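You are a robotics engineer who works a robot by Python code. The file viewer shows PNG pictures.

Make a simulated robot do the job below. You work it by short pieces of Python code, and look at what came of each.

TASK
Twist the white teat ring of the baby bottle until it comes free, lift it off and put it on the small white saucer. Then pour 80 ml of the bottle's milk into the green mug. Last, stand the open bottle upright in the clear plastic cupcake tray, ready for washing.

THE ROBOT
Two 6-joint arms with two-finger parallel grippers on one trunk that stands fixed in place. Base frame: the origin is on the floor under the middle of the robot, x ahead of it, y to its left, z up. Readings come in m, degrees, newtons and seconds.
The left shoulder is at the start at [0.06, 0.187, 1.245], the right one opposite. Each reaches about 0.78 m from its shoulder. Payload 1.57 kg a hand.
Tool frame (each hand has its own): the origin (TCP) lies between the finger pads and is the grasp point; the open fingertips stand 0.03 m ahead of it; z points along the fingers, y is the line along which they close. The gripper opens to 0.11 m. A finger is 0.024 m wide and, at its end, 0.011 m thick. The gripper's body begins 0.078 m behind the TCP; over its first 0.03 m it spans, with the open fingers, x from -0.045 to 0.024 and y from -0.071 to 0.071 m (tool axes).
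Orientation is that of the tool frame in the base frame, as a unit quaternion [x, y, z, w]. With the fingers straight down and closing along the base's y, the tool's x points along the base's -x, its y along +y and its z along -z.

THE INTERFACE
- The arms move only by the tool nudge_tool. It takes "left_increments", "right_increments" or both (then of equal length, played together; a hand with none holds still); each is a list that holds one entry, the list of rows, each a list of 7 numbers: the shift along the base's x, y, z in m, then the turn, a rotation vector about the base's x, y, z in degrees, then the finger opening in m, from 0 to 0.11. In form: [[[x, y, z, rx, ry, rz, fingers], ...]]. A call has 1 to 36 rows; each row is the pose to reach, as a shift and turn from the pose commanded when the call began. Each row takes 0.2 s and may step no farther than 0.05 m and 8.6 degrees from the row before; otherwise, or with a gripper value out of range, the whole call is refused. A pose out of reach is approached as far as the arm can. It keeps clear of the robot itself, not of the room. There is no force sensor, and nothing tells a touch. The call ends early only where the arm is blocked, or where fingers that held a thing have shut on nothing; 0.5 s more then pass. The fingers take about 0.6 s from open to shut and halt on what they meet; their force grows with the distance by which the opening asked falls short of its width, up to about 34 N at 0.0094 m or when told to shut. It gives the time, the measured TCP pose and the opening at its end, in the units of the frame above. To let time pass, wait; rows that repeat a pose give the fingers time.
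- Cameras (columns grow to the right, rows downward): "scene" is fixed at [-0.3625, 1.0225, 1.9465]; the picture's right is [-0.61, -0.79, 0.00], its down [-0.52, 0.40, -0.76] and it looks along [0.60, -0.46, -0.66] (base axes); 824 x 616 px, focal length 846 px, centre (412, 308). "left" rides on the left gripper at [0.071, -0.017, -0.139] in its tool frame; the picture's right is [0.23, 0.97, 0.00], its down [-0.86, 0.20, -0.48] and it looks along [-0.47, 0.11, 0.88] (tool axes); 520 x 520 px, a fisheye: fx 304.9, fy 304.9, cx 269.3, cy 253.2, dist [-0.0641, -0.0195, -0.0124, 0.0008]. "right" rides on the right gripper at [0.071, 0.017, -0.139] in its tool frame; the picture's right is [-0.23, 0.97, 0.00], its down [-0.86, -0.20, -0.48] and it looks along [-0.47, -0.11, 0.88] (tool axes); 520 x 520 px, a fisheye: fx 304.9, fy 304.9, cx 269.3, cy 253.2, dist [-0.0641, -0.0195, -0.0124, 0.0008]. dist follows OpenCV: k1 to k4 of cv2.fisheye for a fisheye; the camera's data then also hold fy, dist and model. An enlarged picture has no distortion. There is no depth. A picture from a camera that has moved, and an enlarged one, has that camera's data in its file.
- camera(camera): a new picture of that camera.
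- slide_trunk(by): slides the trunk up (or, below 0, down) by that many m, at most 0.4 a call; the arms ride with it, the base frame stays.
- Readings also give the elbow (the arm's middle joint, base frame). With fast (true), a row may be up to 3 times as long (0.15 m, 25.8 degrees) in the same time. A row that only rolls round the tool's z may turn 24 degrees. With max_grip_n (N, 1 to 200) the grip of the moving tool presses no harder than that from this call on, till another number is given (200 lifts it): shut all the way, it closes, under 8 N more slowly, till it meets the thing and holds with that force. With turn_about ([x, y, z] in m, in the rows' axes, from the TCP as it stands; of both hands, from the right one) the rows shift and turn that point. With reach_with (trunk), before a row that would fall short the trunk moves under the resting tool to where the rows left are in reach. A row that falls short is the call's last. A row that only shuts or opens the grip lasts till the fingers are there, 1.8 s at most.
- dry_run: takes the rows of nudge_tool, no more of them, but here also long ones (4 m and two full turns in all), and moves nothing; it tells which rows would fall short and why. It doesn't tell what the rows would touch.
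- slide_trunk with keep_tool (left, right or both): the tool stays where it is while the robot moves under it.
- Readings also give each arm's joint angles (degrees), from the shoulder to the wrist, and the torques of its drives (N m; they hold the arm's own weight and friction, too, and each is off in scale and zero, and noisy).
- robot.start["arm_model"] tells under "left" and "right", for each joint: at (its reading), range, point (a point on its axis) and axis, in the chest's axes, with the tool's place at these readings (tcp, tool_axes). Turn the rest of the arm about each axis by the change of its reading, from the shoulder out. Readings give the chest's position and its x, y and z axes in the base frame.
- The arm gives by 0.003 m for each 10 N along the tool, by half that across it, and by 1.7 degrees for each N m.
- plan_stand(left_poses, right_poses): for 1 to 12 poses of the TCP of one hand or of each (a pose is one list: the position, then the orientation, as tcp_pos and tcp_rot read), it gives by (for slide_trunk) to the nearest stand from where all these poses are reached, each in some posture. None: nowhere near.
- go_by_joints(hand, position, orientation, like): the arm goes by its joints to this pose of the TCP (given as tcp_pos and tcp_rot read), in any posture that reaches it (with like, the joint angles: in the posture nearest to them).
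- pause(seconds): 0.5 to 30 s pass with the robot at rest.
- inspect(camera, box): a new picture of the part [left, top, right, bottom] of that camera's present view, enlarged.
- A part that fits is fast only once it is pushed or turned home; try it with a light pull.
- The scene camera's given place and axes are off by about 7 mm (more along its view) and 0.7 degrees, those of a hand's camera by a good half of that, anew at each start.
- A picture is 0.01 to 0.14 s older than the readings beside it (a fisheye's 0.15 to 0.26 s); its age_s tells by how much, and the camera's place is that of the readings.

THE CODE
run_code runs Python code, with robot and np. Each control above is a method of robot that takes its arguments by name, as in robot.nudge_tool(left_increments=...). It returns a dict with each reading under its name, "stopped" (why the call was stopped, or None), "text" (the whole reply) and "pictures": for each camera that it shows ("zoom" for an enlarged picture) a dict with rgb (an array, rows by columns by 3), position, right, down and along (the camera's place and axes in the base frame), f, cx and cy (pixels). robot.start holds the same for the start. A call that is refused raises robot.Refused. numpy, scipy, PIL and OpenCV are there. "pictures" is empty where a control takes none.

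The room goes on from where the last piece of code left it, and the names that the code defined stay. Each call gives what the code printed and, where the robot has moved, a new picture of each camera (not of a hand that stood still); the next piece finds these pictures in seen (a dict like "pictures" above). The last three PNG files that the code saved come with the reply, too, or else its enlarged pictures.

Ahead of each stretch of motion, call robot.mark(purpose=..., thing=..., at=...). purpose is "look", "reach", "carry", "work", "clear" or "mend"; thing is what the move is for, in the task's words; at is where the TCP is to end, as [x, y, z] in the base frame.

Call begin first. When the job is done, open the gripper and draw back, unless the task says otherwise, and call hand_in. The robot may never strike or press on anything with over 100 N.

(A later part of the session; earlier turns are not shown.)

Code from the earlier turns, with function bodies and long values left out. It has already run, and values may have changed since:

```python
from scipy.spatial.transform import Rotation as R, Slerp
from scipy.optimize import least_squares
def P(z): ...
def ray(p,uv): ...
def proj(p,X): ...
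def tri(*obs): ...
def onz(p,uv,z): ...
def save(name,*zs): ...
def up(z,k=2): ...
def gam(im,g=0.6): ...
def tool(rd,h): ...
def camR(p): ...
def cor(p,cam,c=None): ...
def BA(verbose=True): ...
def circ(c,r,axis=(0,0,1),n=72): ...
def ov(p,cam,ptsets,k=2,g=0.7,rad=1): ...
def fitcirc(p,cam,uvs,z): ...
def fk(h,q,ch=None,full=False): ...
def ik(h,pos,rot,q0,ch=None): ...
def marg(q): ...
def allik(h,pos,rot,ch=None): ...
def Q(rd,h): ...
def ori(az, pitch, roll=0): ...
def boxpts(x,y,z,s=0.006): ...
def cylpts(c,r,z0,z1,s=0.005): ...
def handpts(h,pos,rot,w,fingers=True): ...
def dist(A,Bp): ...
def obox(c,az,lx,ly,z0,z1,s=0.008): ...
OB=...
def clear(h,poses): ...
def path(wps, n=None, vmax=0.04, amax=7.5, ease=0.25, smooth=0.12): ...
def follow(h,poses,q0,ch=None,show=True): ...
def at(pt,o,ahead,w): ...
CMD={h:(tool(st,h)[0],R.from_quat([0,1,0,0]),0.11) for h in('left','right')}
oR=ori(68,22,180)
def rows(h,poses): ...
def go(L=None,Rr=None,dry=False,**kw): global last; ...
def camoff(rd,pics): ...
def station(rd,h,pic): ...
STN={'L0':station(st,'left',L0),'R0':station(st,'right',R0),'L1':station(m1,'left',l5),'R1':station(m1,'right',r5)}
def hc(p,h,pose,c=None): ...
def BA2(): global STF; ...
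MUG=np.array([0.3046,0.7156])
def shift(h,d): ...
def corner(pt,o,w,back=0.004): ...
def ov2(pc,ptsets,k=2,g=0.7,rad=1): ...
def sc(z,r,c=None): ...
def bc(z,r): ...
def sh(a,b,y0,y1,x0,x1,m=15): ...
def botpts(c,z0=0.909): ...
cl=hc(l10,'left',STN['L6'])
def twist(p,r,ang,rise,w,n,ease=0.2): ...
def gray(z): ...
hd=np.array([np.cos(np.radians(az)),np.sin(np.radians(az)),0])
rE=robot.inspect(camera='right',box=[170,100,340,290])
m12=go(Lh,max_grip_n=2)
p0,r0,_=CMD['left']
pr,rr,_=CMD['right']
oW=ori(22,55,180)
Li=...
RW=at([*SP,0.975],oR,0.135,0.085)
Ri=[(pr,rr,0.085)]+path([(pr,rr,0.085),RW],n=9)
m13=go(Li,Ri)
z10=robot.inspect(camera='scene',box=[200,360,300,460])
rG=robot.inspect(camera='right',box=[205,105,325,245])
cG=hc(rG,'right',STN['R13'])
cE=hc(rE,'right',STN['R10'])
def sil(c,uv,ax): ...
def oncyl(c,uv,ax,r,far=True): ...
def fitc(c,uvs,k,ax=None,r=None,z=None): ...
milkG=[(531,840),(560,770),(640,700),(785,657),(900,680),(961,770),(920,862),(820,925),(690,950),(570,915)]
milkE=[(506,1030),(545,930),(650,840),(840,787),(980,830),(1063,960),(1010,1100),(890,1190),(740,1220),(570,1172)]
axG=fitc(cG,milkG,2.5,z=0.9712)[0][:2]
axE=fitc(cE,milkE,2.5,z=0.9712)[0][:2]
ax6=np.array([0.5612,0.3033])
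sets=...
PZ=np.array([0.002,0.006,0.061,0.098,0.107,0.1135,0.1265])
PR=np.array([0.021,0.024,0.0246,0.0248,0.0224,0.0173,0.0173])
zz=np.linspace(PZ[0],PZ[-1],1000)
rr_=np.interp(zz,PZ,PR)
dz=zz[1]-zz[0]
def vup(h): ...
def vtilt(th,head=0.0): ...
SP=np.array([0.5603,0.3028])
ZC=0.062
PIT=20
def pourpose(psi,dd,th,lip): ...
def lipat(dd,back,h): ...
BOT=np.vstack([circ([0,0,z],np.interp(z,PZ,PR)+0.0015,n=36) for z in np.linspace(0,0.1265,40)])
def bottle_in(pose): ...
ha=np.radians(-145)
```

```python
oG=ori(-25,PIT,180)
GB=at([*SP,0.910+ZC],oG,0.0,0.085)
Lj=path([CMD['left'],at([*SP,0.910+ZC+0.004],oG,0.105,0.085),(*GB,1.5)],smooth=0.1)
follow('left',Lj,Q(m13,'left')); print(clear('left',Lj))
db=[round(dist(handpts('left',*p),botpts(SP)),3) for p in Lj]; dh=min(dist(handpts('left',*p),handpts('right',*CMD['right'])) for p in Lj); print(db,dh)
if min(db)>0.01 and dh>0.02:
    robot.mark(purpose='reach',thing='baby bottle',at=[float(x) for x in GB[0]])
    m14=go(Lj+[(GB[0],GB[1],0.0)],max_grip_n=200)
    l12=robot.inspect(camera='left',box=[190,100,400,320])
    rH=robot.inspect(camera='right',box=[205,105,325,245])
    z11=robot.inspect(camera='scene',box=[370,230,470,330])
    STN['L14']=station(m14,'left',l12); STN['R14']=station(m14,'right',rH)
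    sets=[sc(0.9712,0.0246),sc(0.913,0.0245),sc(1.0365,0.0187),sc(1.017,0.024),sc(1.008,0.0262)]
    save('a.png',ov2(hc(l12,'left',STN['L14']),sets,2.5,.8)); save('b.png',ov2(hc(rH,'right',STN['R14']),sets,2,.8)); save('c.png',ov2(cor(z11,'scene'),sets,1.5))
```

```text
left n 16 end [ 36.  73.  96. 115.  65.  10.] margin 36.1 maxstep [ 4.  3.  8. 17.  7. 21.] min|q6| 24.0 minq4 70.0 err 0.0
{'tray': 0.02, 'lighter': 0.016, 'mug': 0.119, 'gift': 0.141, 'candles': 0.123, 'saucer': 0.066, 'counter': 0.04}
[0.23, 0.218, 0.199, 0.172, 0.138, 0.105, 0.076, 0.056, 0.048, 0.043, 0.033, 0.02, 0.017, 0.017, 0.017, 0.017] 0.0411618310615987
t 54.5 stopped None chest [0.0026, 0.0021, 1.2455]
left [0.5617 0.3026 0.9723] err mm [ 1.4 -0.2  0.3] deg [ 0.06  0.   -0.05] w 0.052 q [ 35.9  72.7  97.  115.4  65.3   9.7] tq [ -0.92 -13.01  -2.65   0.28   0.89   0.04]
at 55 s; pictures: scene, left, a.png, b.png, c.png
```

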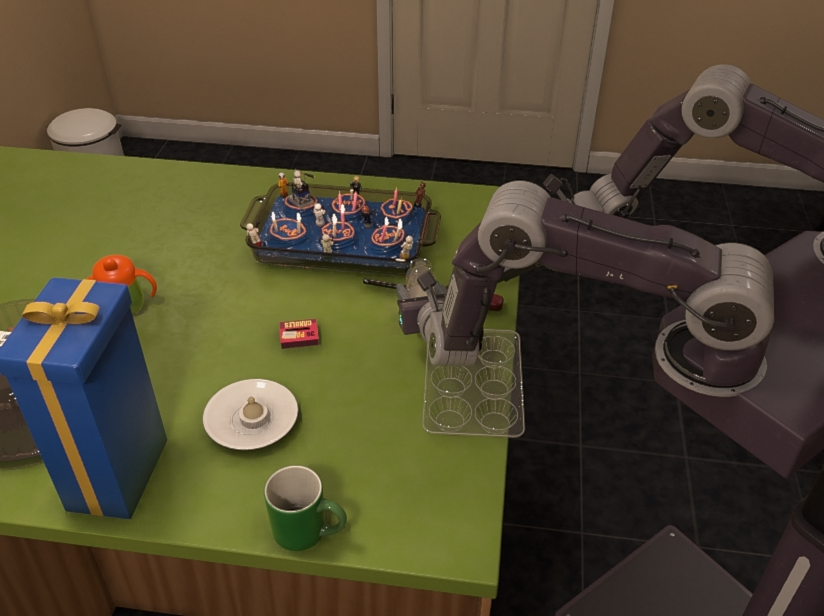

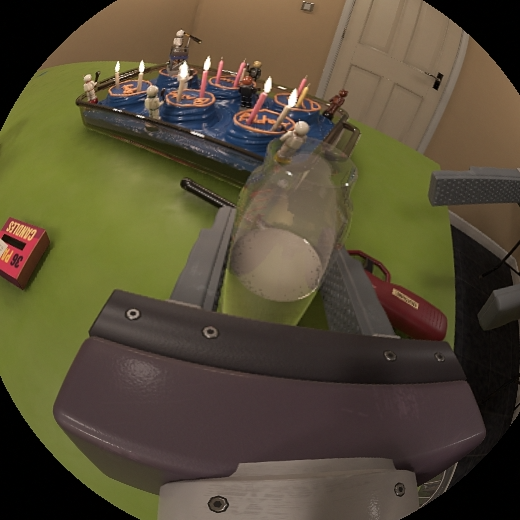

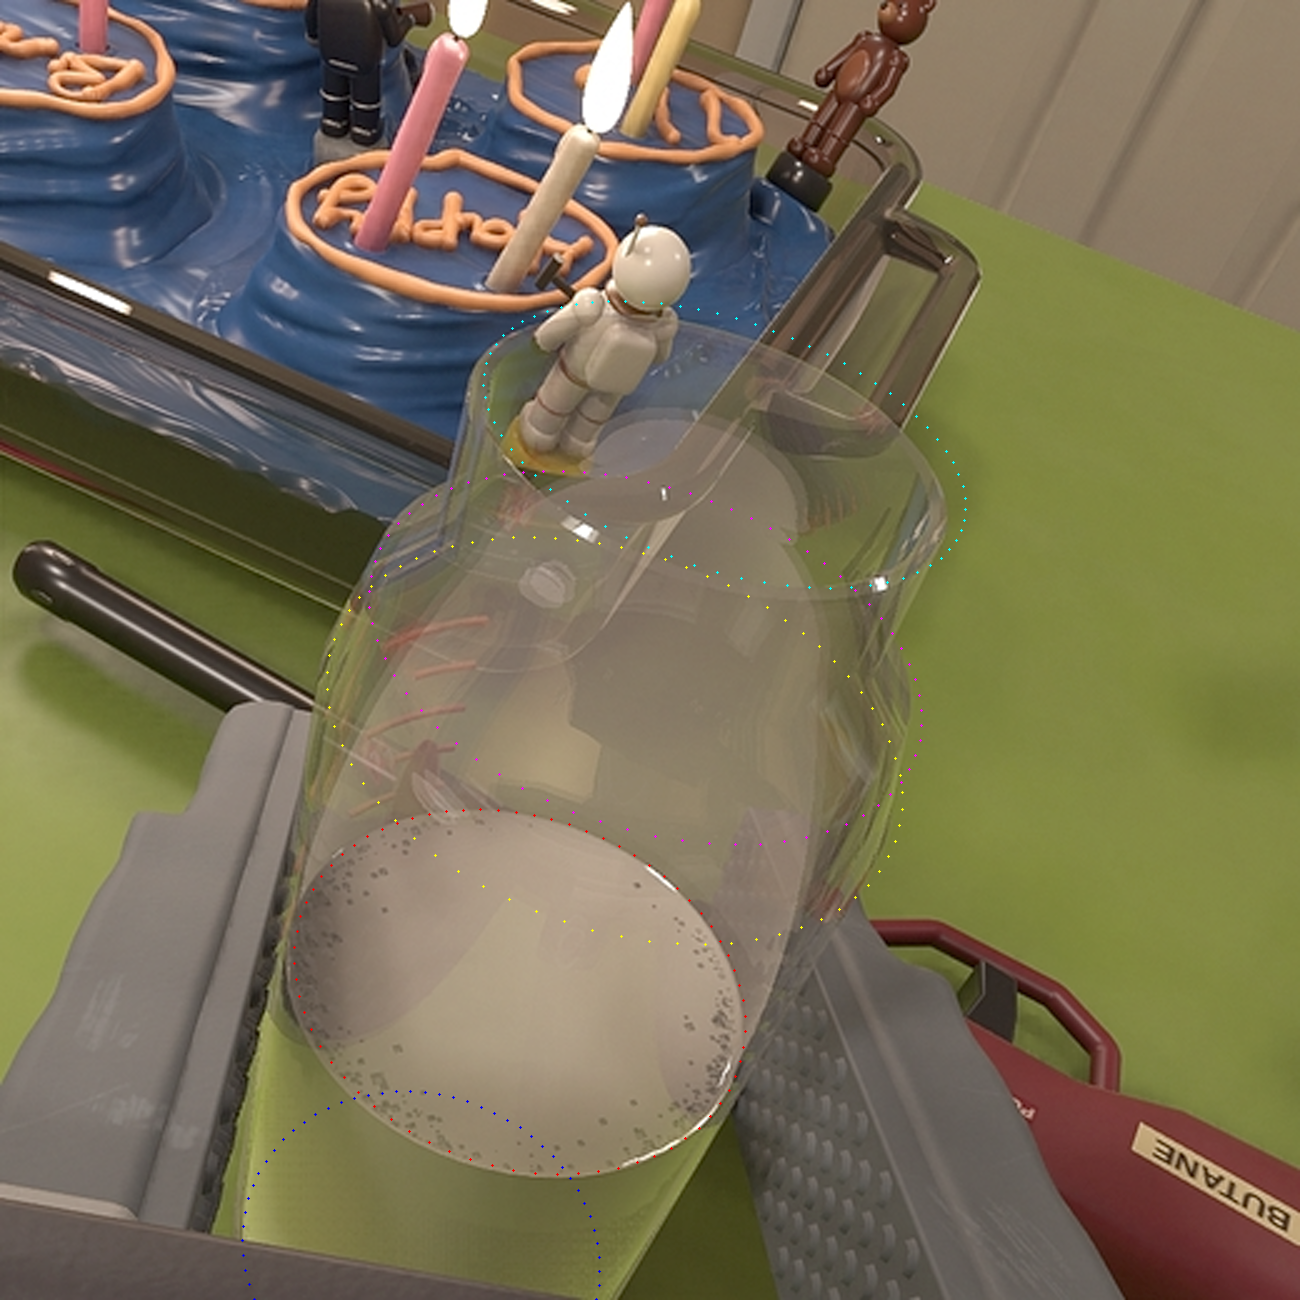

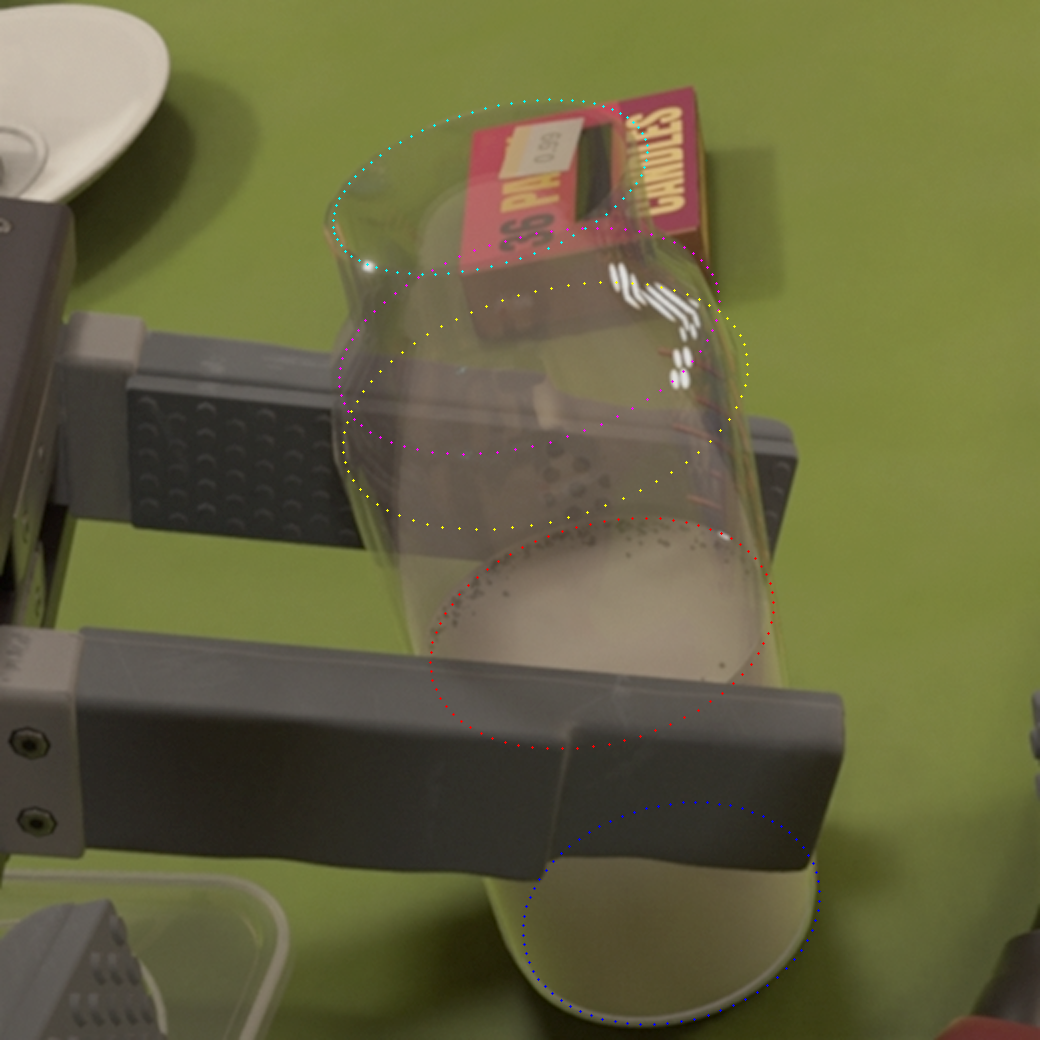

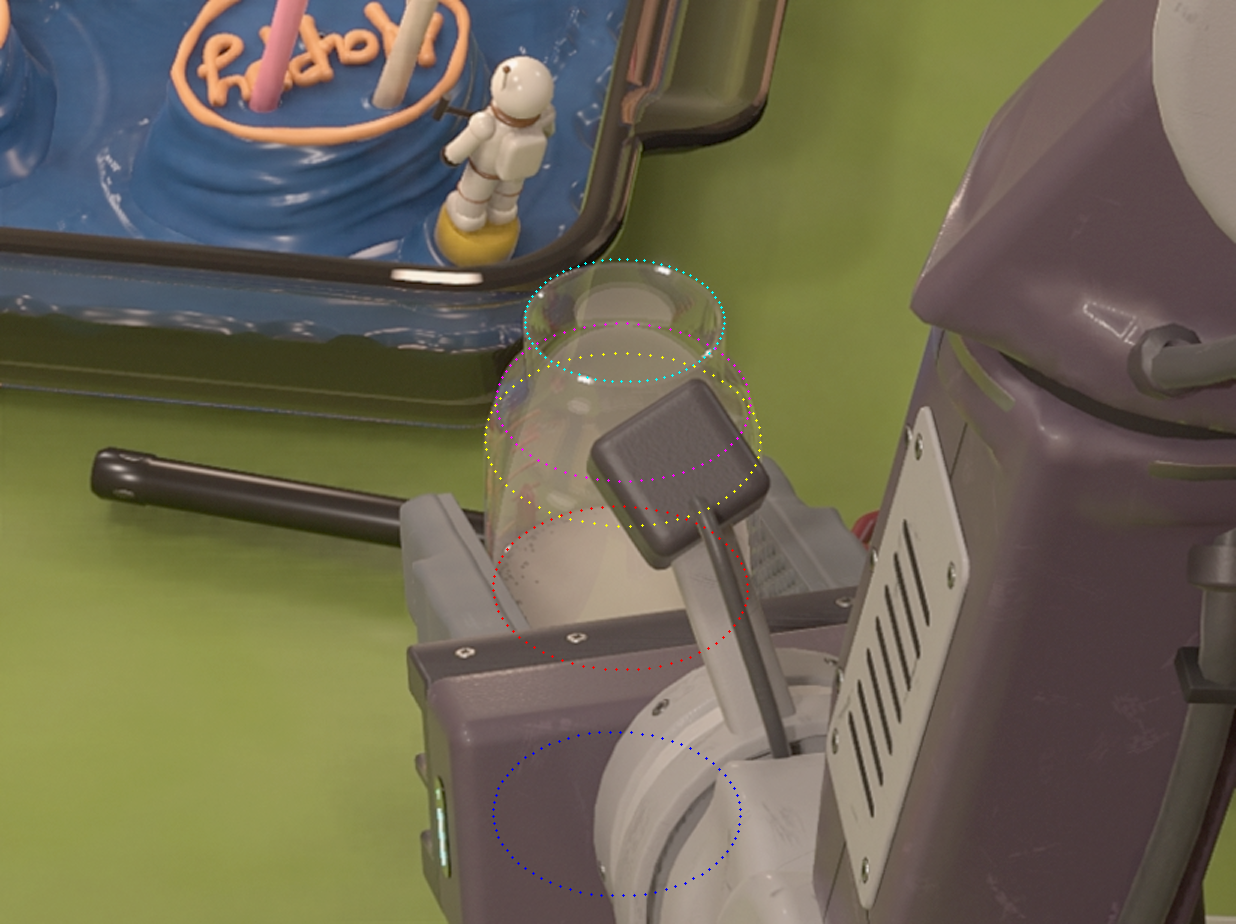

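```python
p0,r0,_=CMD['left']
PSI,DD=45,105
def pp(th): return pourpose(PSI,DD,th,lipat(DD,np.interp(th,[45,68,75,88],[.03,.013,.011,.011]),np.interp(th,[45,68,75,88],[.07,.034,.028,.021])))
Lk=path([CMD['left'],(p0+[-0.003,0.006,0.07],ori(-23,PIT,180),0.0,1.5),pourpose(26,DD,0,lipat(DD,0.125,0.125)),pp(45),(*pp(68),1.6)],vmax=0.03,amax=7,smooth=0.06,ease=0.18)
q=follow('left',Lk,Q(m14,'left')); Lpour=[pp(t) for t in np.arange(70,92,2.)]; follow('left',Lpour,q)
print(clear('left',[(p,r,0.052) for p,r,w in Lk+Lpour]))
for n in('mug','tray'): print(n,[round(dist(bottle_in(p),OB[n]),3) for p in Lk+Lpour])
def tiltof(r): return float(np.degrees(np.arccos((r*ori(0,PIT,180).inv()).apply([0,0,1])[2])))
print([round(tiltof(p[1]),1) for p in Lk])
go(Lk+[pp(80),pp(91)],dry=True)
```

```text
left n 34 end [ 81.  61.  84.  79.  55. 119.] margin 22.0 maxstep [ 4.  3.  4.  6.  4. 11.] min|q6| 45.0 minq4 84.0 err 0.0
left n 11 end [ 84.  71.  62.  68.  72. 151.] margin 21.2 maxstep [0. 1. 2. 2. 2. 3.] min|q6| 55.0 minq4 62.0 err 0.0
{'tray': 0.022, 'lighter': 0.02, 'mug': 0.015, 'gift': 0.238, 'candles': 0.149, 'saucer': 0.131, 'counter': 0.042}
mug [0.419, 0.419, 0.418, 0.417, 0.416, 0.409, 0.395, 0.373, 0.345, 0.316, 0.287, 0.259, 0.23, 0.201, 0.173, 0.145, 0.117, 0.096, 0.082, 0.073, 0.069, 0.062, 0.055, 0.047, 0.04, 0.034, 0.029, 0.025, 0.021, 0.018, 0.016, 0.014, 0.013, 0.012, 0.012, 0.011, 0.011, 0.011, 0.011, 0.011, 0.011, 0.011, 0.011, 0.011, 0.012]
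tray [0.025, 0.025, 0.024, 0.024, 0.029, 0.035, 0.041, 0.046, 0.049, 0.052, 0.056, 0.059, 0.064, 0.068, 0.073, 0.077, 0.083, 0.09, 0.096, 0.1, 0.101, 0.104, 0.106, 0.11, 0.113, 0.115, 0.117, 0.117, 0.117, 0.117, 0.117, 0.117, 0.117, 0.117, 0.118, 0.118, 0.119, 0.12, 0.121, 0.122, 0.123, 0.125, 0.127, 0.128, 0.131]
code35:9: RuntimeWarning: invalid value encountered in arccos
  def tiltof(r): return float(np.degrees(np.arccos((r*ori(0,PIT,180).inv()).apply([0,0,1])[2])))
[nan, 0.0, 0.0, 0.0, nan, nan, 0.0, nan, nan, 0.0, 0.0, nan, 0.0, 0.0, 0.0, nan, 0.1, 1.6, 4.9, 10.0, 16.3, 22.6, 29.0, 35.2, 41.1, 46.4, 51.2, 55.5, 59.3, 62.4, 64.9, 66.6, 67.7, 68.0]
every row is in reach
at 55 s; pictures: scene
```

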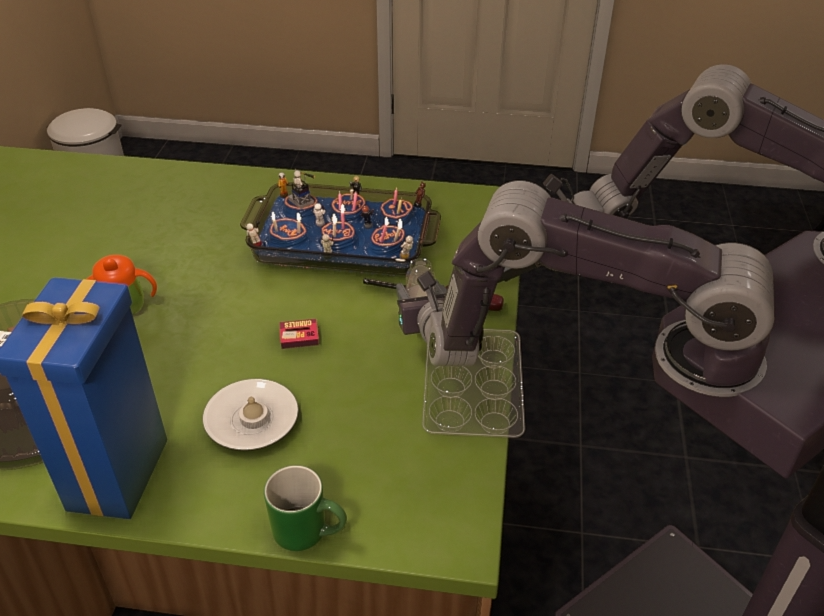

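```python
def tiltof(r): return float(np.degrees(np.arccos(np.clip((r*ori(0,PIT,180).inv()).apply([0,0,1])[2],-1,1))))
zM0=robot.inspect(camera='scene',box=[250,455,350,555])
robot.mark(purpose='carry',thing='baby bottle',at=[float(x) for x in Lk[-1][0]])
m15=go(Lk)
def look(m,tag):
    l=robot.inspect(camera='left',box=[190,100,400,320]); z=robot.inspect(camera='scene',box=[250,420,390,560]); r=robot.inspect(camera='right',box=[45,115,115,195])
    STN['L'+tag]=station(m,'left',l); print('tilt',tiltof(STN['L'+tag][1]))
    save('a.png',gam(up(l,2.5),.8)); save('b.png',gam(up(z,1.5),.8)); save('c.png',gam(up(r,1.5),.8)); return l,z,r
V15=look(m15,'15')
```

```text
t 61.5 stopped None chest [0.0014, 0.004, 1.2444]
left [0.3251 0.6391 1.0317] err mm [-0.1  0.3  0.2] deg [0.15 0.22 0.04] w 0.052 q [ 81.4  60.2  84.7  78.5  54.7 119.2] tq [-1.570e+00 -1.565e+01 -3.750e+00  8.000e-01  8.300e-01  1.000e-02]
tilt 67.81893221553703
at 62 s; pictures: scene, left, a.png, b.png, c.png
```

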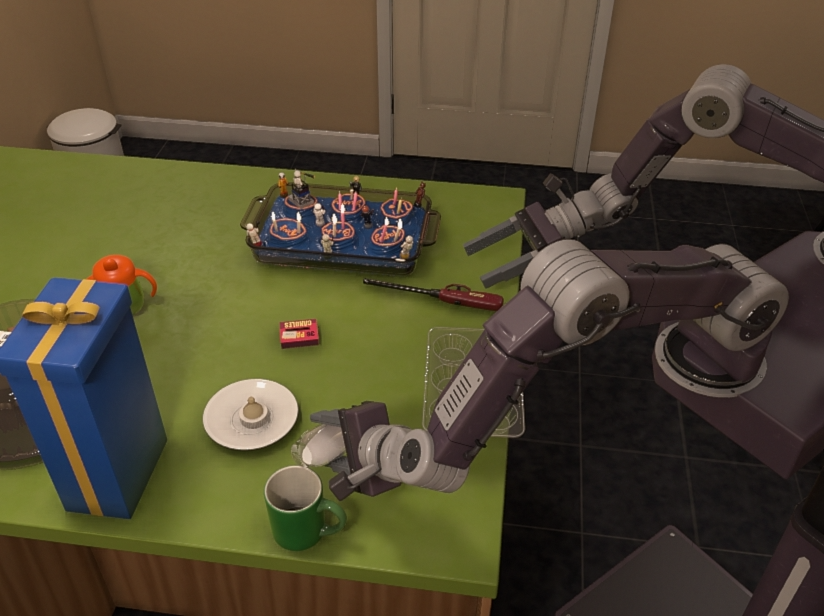

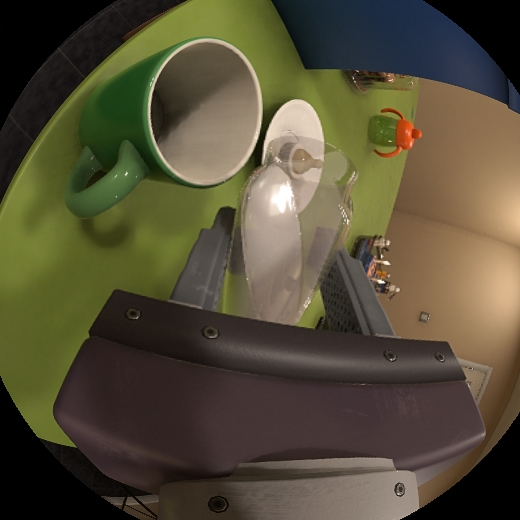

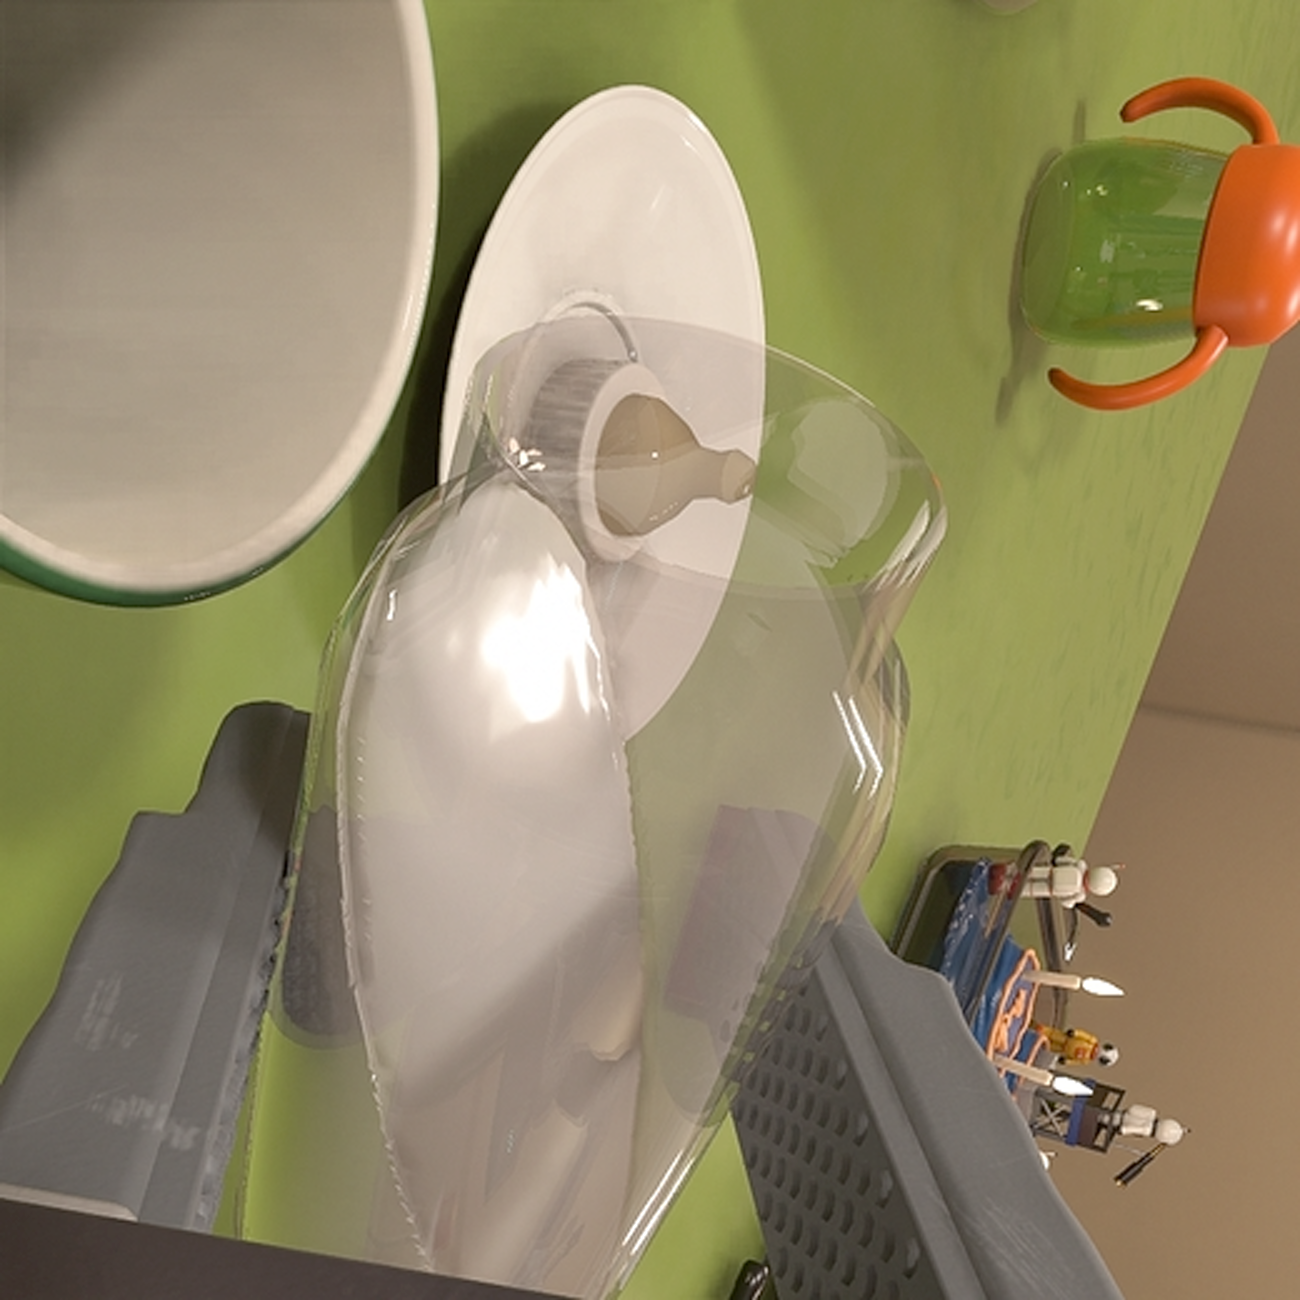

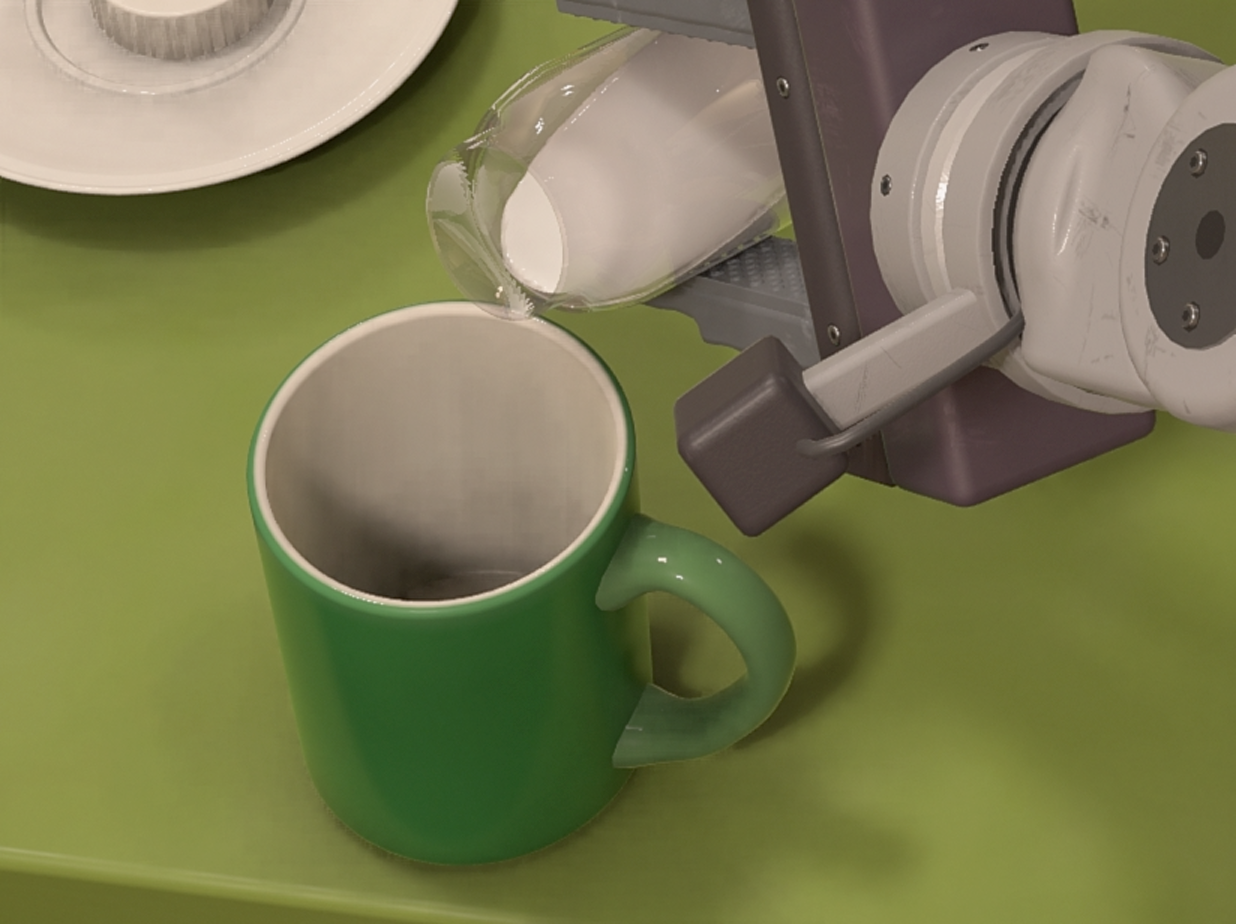

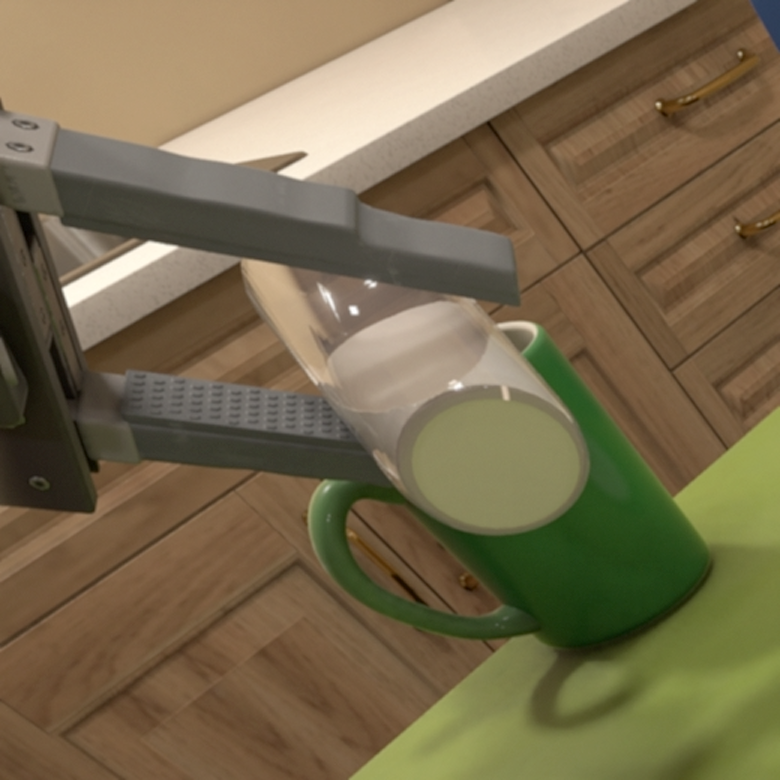

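```python
from scipy.optimize import brentq
def bpose(tp,corr=np.zeros(6)):
    Rb=tp[1]*ori(0,PIT,180).inv(); o=tp[0]+Rb.apply(corr[:3]); Rb=Rb*R.from_rotvec(corr[3:]); return o-Rb.apply([0,0,ZC]),Rb
def volplane(n,c):
    s=np.hypot(n[0],n[1]); x0=-(c-n[2]*zz)/max(s,1e-9); k=np.clip(x0/rr_,-1,1)
    return float((rr_**2*(np.arccos(k)-k*np.sqrt(1-k*k))*dz).sum()*1e6)
def outline(n,c):
    s=np.hypot(n[0],n[1]); u=np.array([n[0],n[1],0])/s; v=np.array([-u[1],u[0],0]); pts=[]
    for z,r in zip(zz[::12],rr_[::12]):
        x=(c-n[2]*z)/s
        if abs(x)<r: y=np.sqrt(r*r-x*x); pts+=[u*x+v*y+[0,0,z],u*x-v*y+[0,0,z]]
    x=(c-n[2]*zz[0])/s
    if abs(x)<rr_[0]: y=np.sqrt(rr_[0]**2-x*x); pts+=[u*x+v*t+[0,0,zz[0]] for t in np.linspace(-y,y,15)]
    return np.array(pts)
def model(tp,Vs,corr=np.zeros(6)):
    o,Rb=bpose(tp,corr); n=Rb.inv().apply([0,0,1]); out=[]
    for V in Vs:
        c=brentq(lambda c:volplane(n,c)-V,-0.05,0.15); out.append(o+Rb.apply(outline(n,c)))
    return out+[o+Rb.apply(np.vstack([circ([0,0,.1265],.0187),circ([0,0,.098],.0262),circ([0,0,.002],.021)])),circ([*MUG,1.004],0.0375)]
ms=model(STN['L15'],[109])
lm=robot.camera(camera='left')['pictures']['left']
save('a.png',ov2(hc(V15[0],'left',STN['L15']),ms,2.5,.8)); save('b.png',ov2(cor(V15[1],'scene'),ms,1.5,.8)); save('c.png',ov2(hc(V15[2],'right',station(m15,'right',V15[2])),ms,2,.8))
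```

```text
at 62 s; pictures: a.png, b.png, c.png
```

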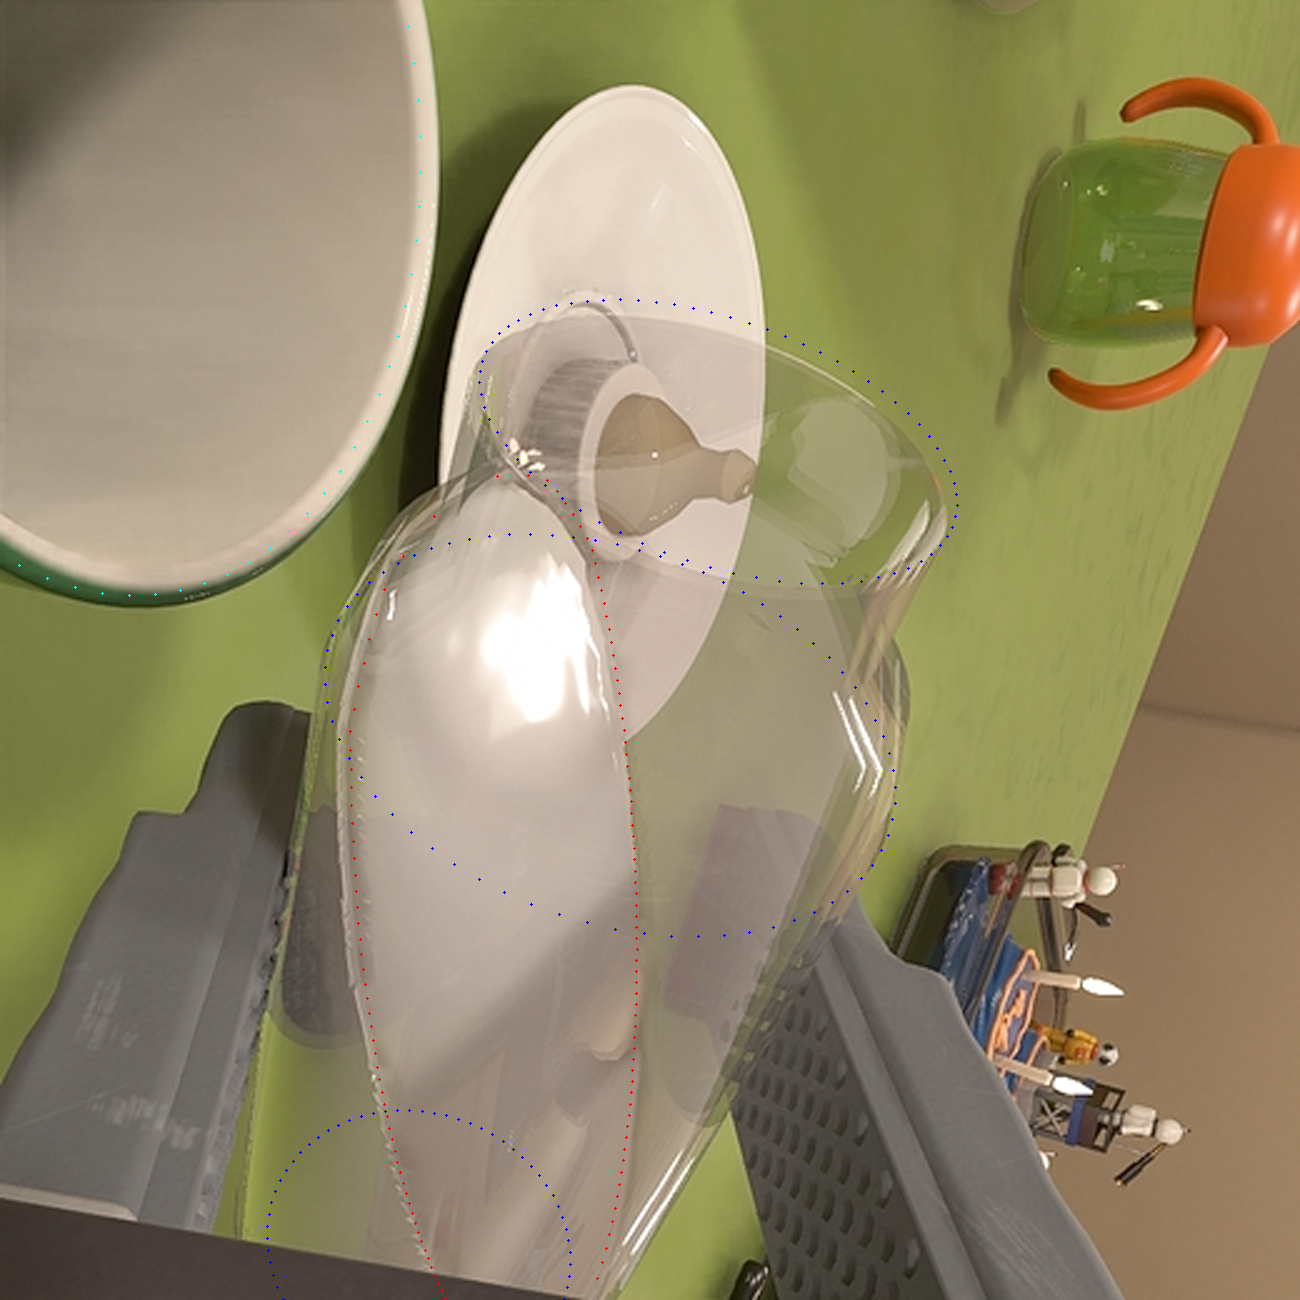

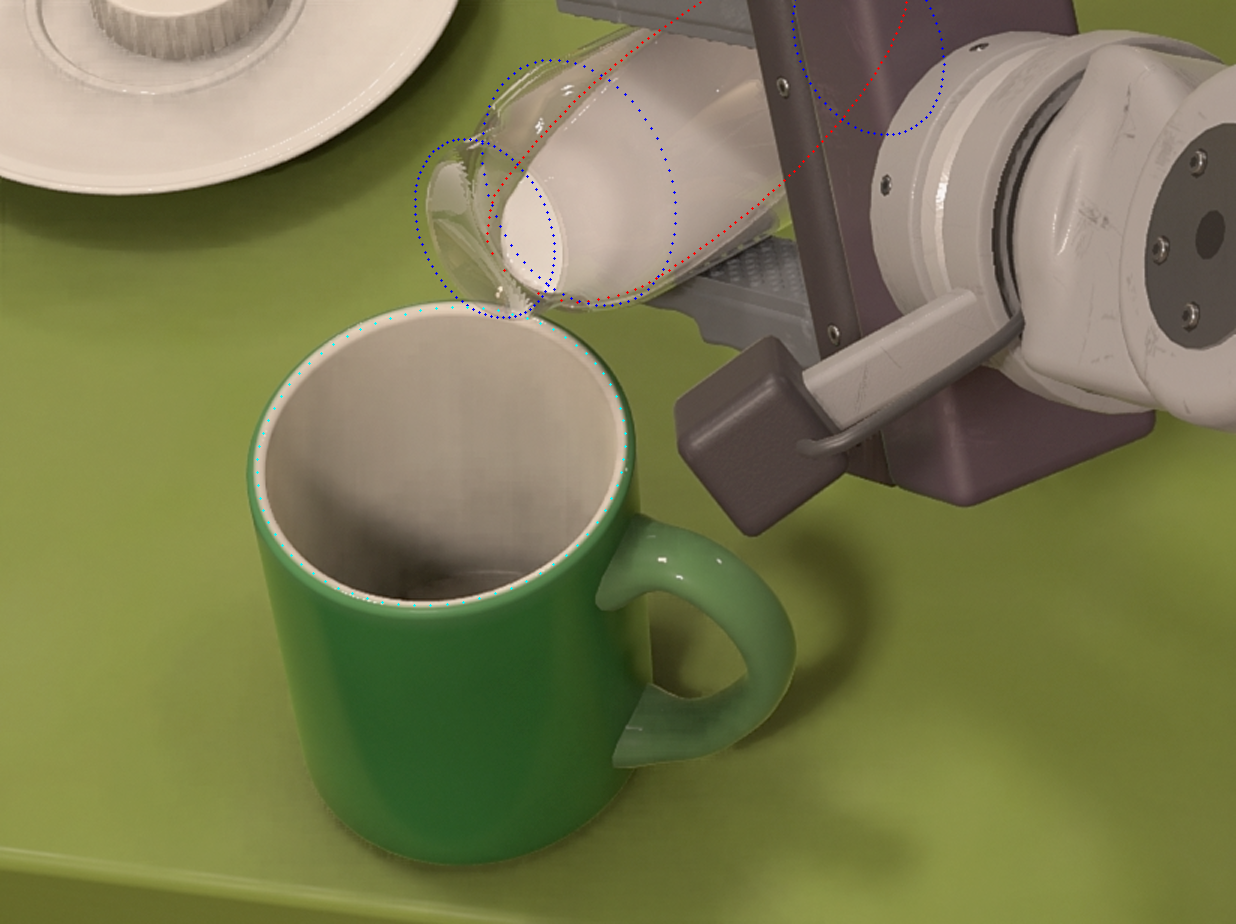

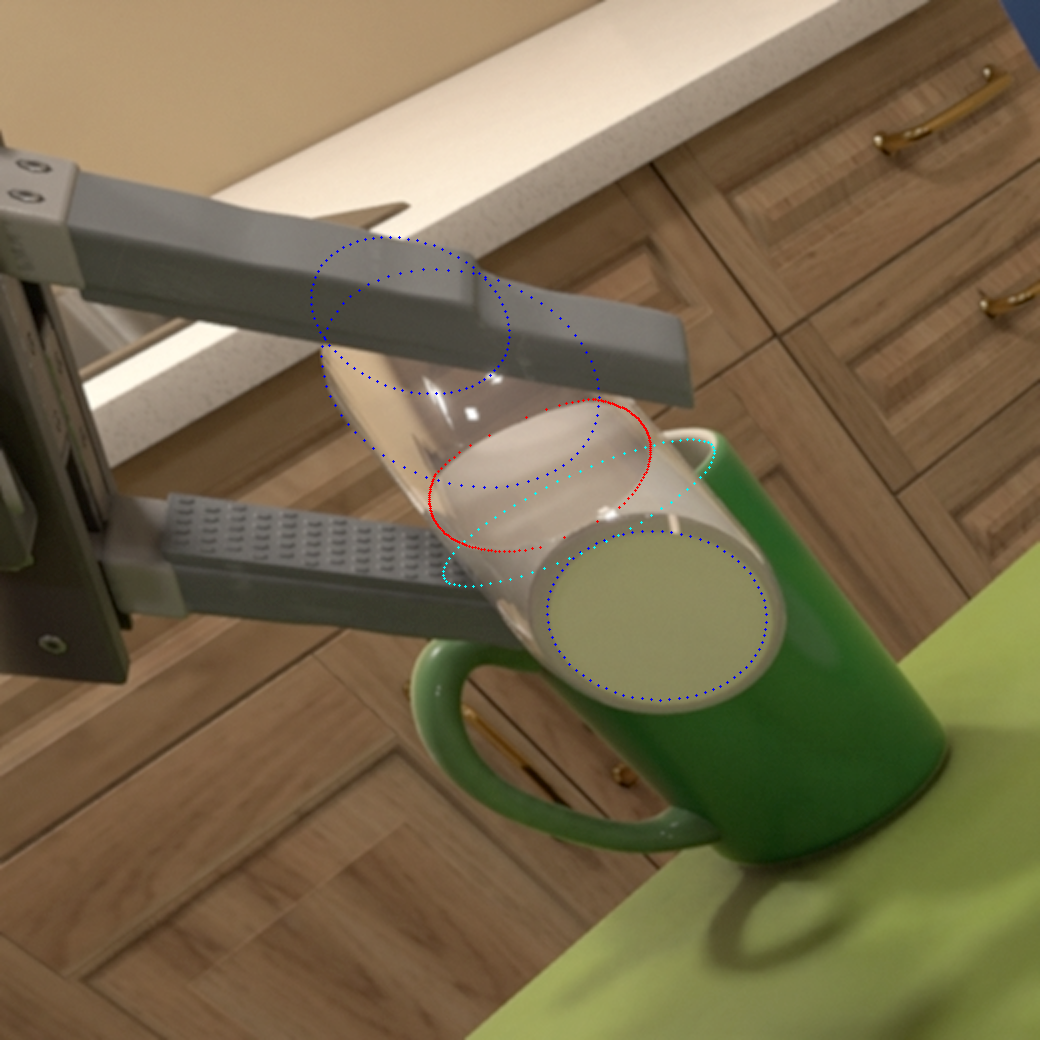

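```python
def pp(th): return pourpose(PSI,DD,th,lipat(DD,np.interp(th,[45,68,75,88],[.03,.013,.009,.009]),np.interp(th,[45,68,75,88],[.07,.034,.028,.021])))
ths=[68.7,70.2,72,73.6,75,76.2,77.3,78.3,79.2,80.1,81,81.8,82.6,83.3,83.8,84]
Lp=[pp(t) for t in ths]
robot.mark(purpose='work',thing='milk into the green mug',at=[float(x) for x in pp(88)[0]])
m16=go(Lp)
m16=robot.pause(seconds=1.5)
V16=look(m16,'16')
def show(V,m,tag,Vs,corr=np.zeros(6)):
    ms=model(STN['L'+tag],Vs,corr)
    save('a.png',ov2(hc(V[0],'left',STN['L'+tag]),ms,2.5,.8)); save('b.png',ov2(cor(V[1],'scene'),ms,1.5,.8)); save('c.png',ov2(hc(V[2],'right',station(m,'right',V[2])),ms,2,.8))
show(V16,m16,'16',[55]); print(m16['time'])
```

```text
t 65.3 stopped None chest [0.0013, 0.0041, 1.2444]
left [0.3243 0.6453 1.0382] err mm [ 0.3  2.2 -1.1] deg [0.29 0.08 0.16] w 0.0519 q [ 83.5  67.4  69.5  69.7  67.  142.3] tq [ -1.3  -15.53  -4.03   1.05   0.9   -0.04]
tilt 83.70838238485942
66.9
at 67 s; pictures: scene, left, a.png, b.png, c.png
```

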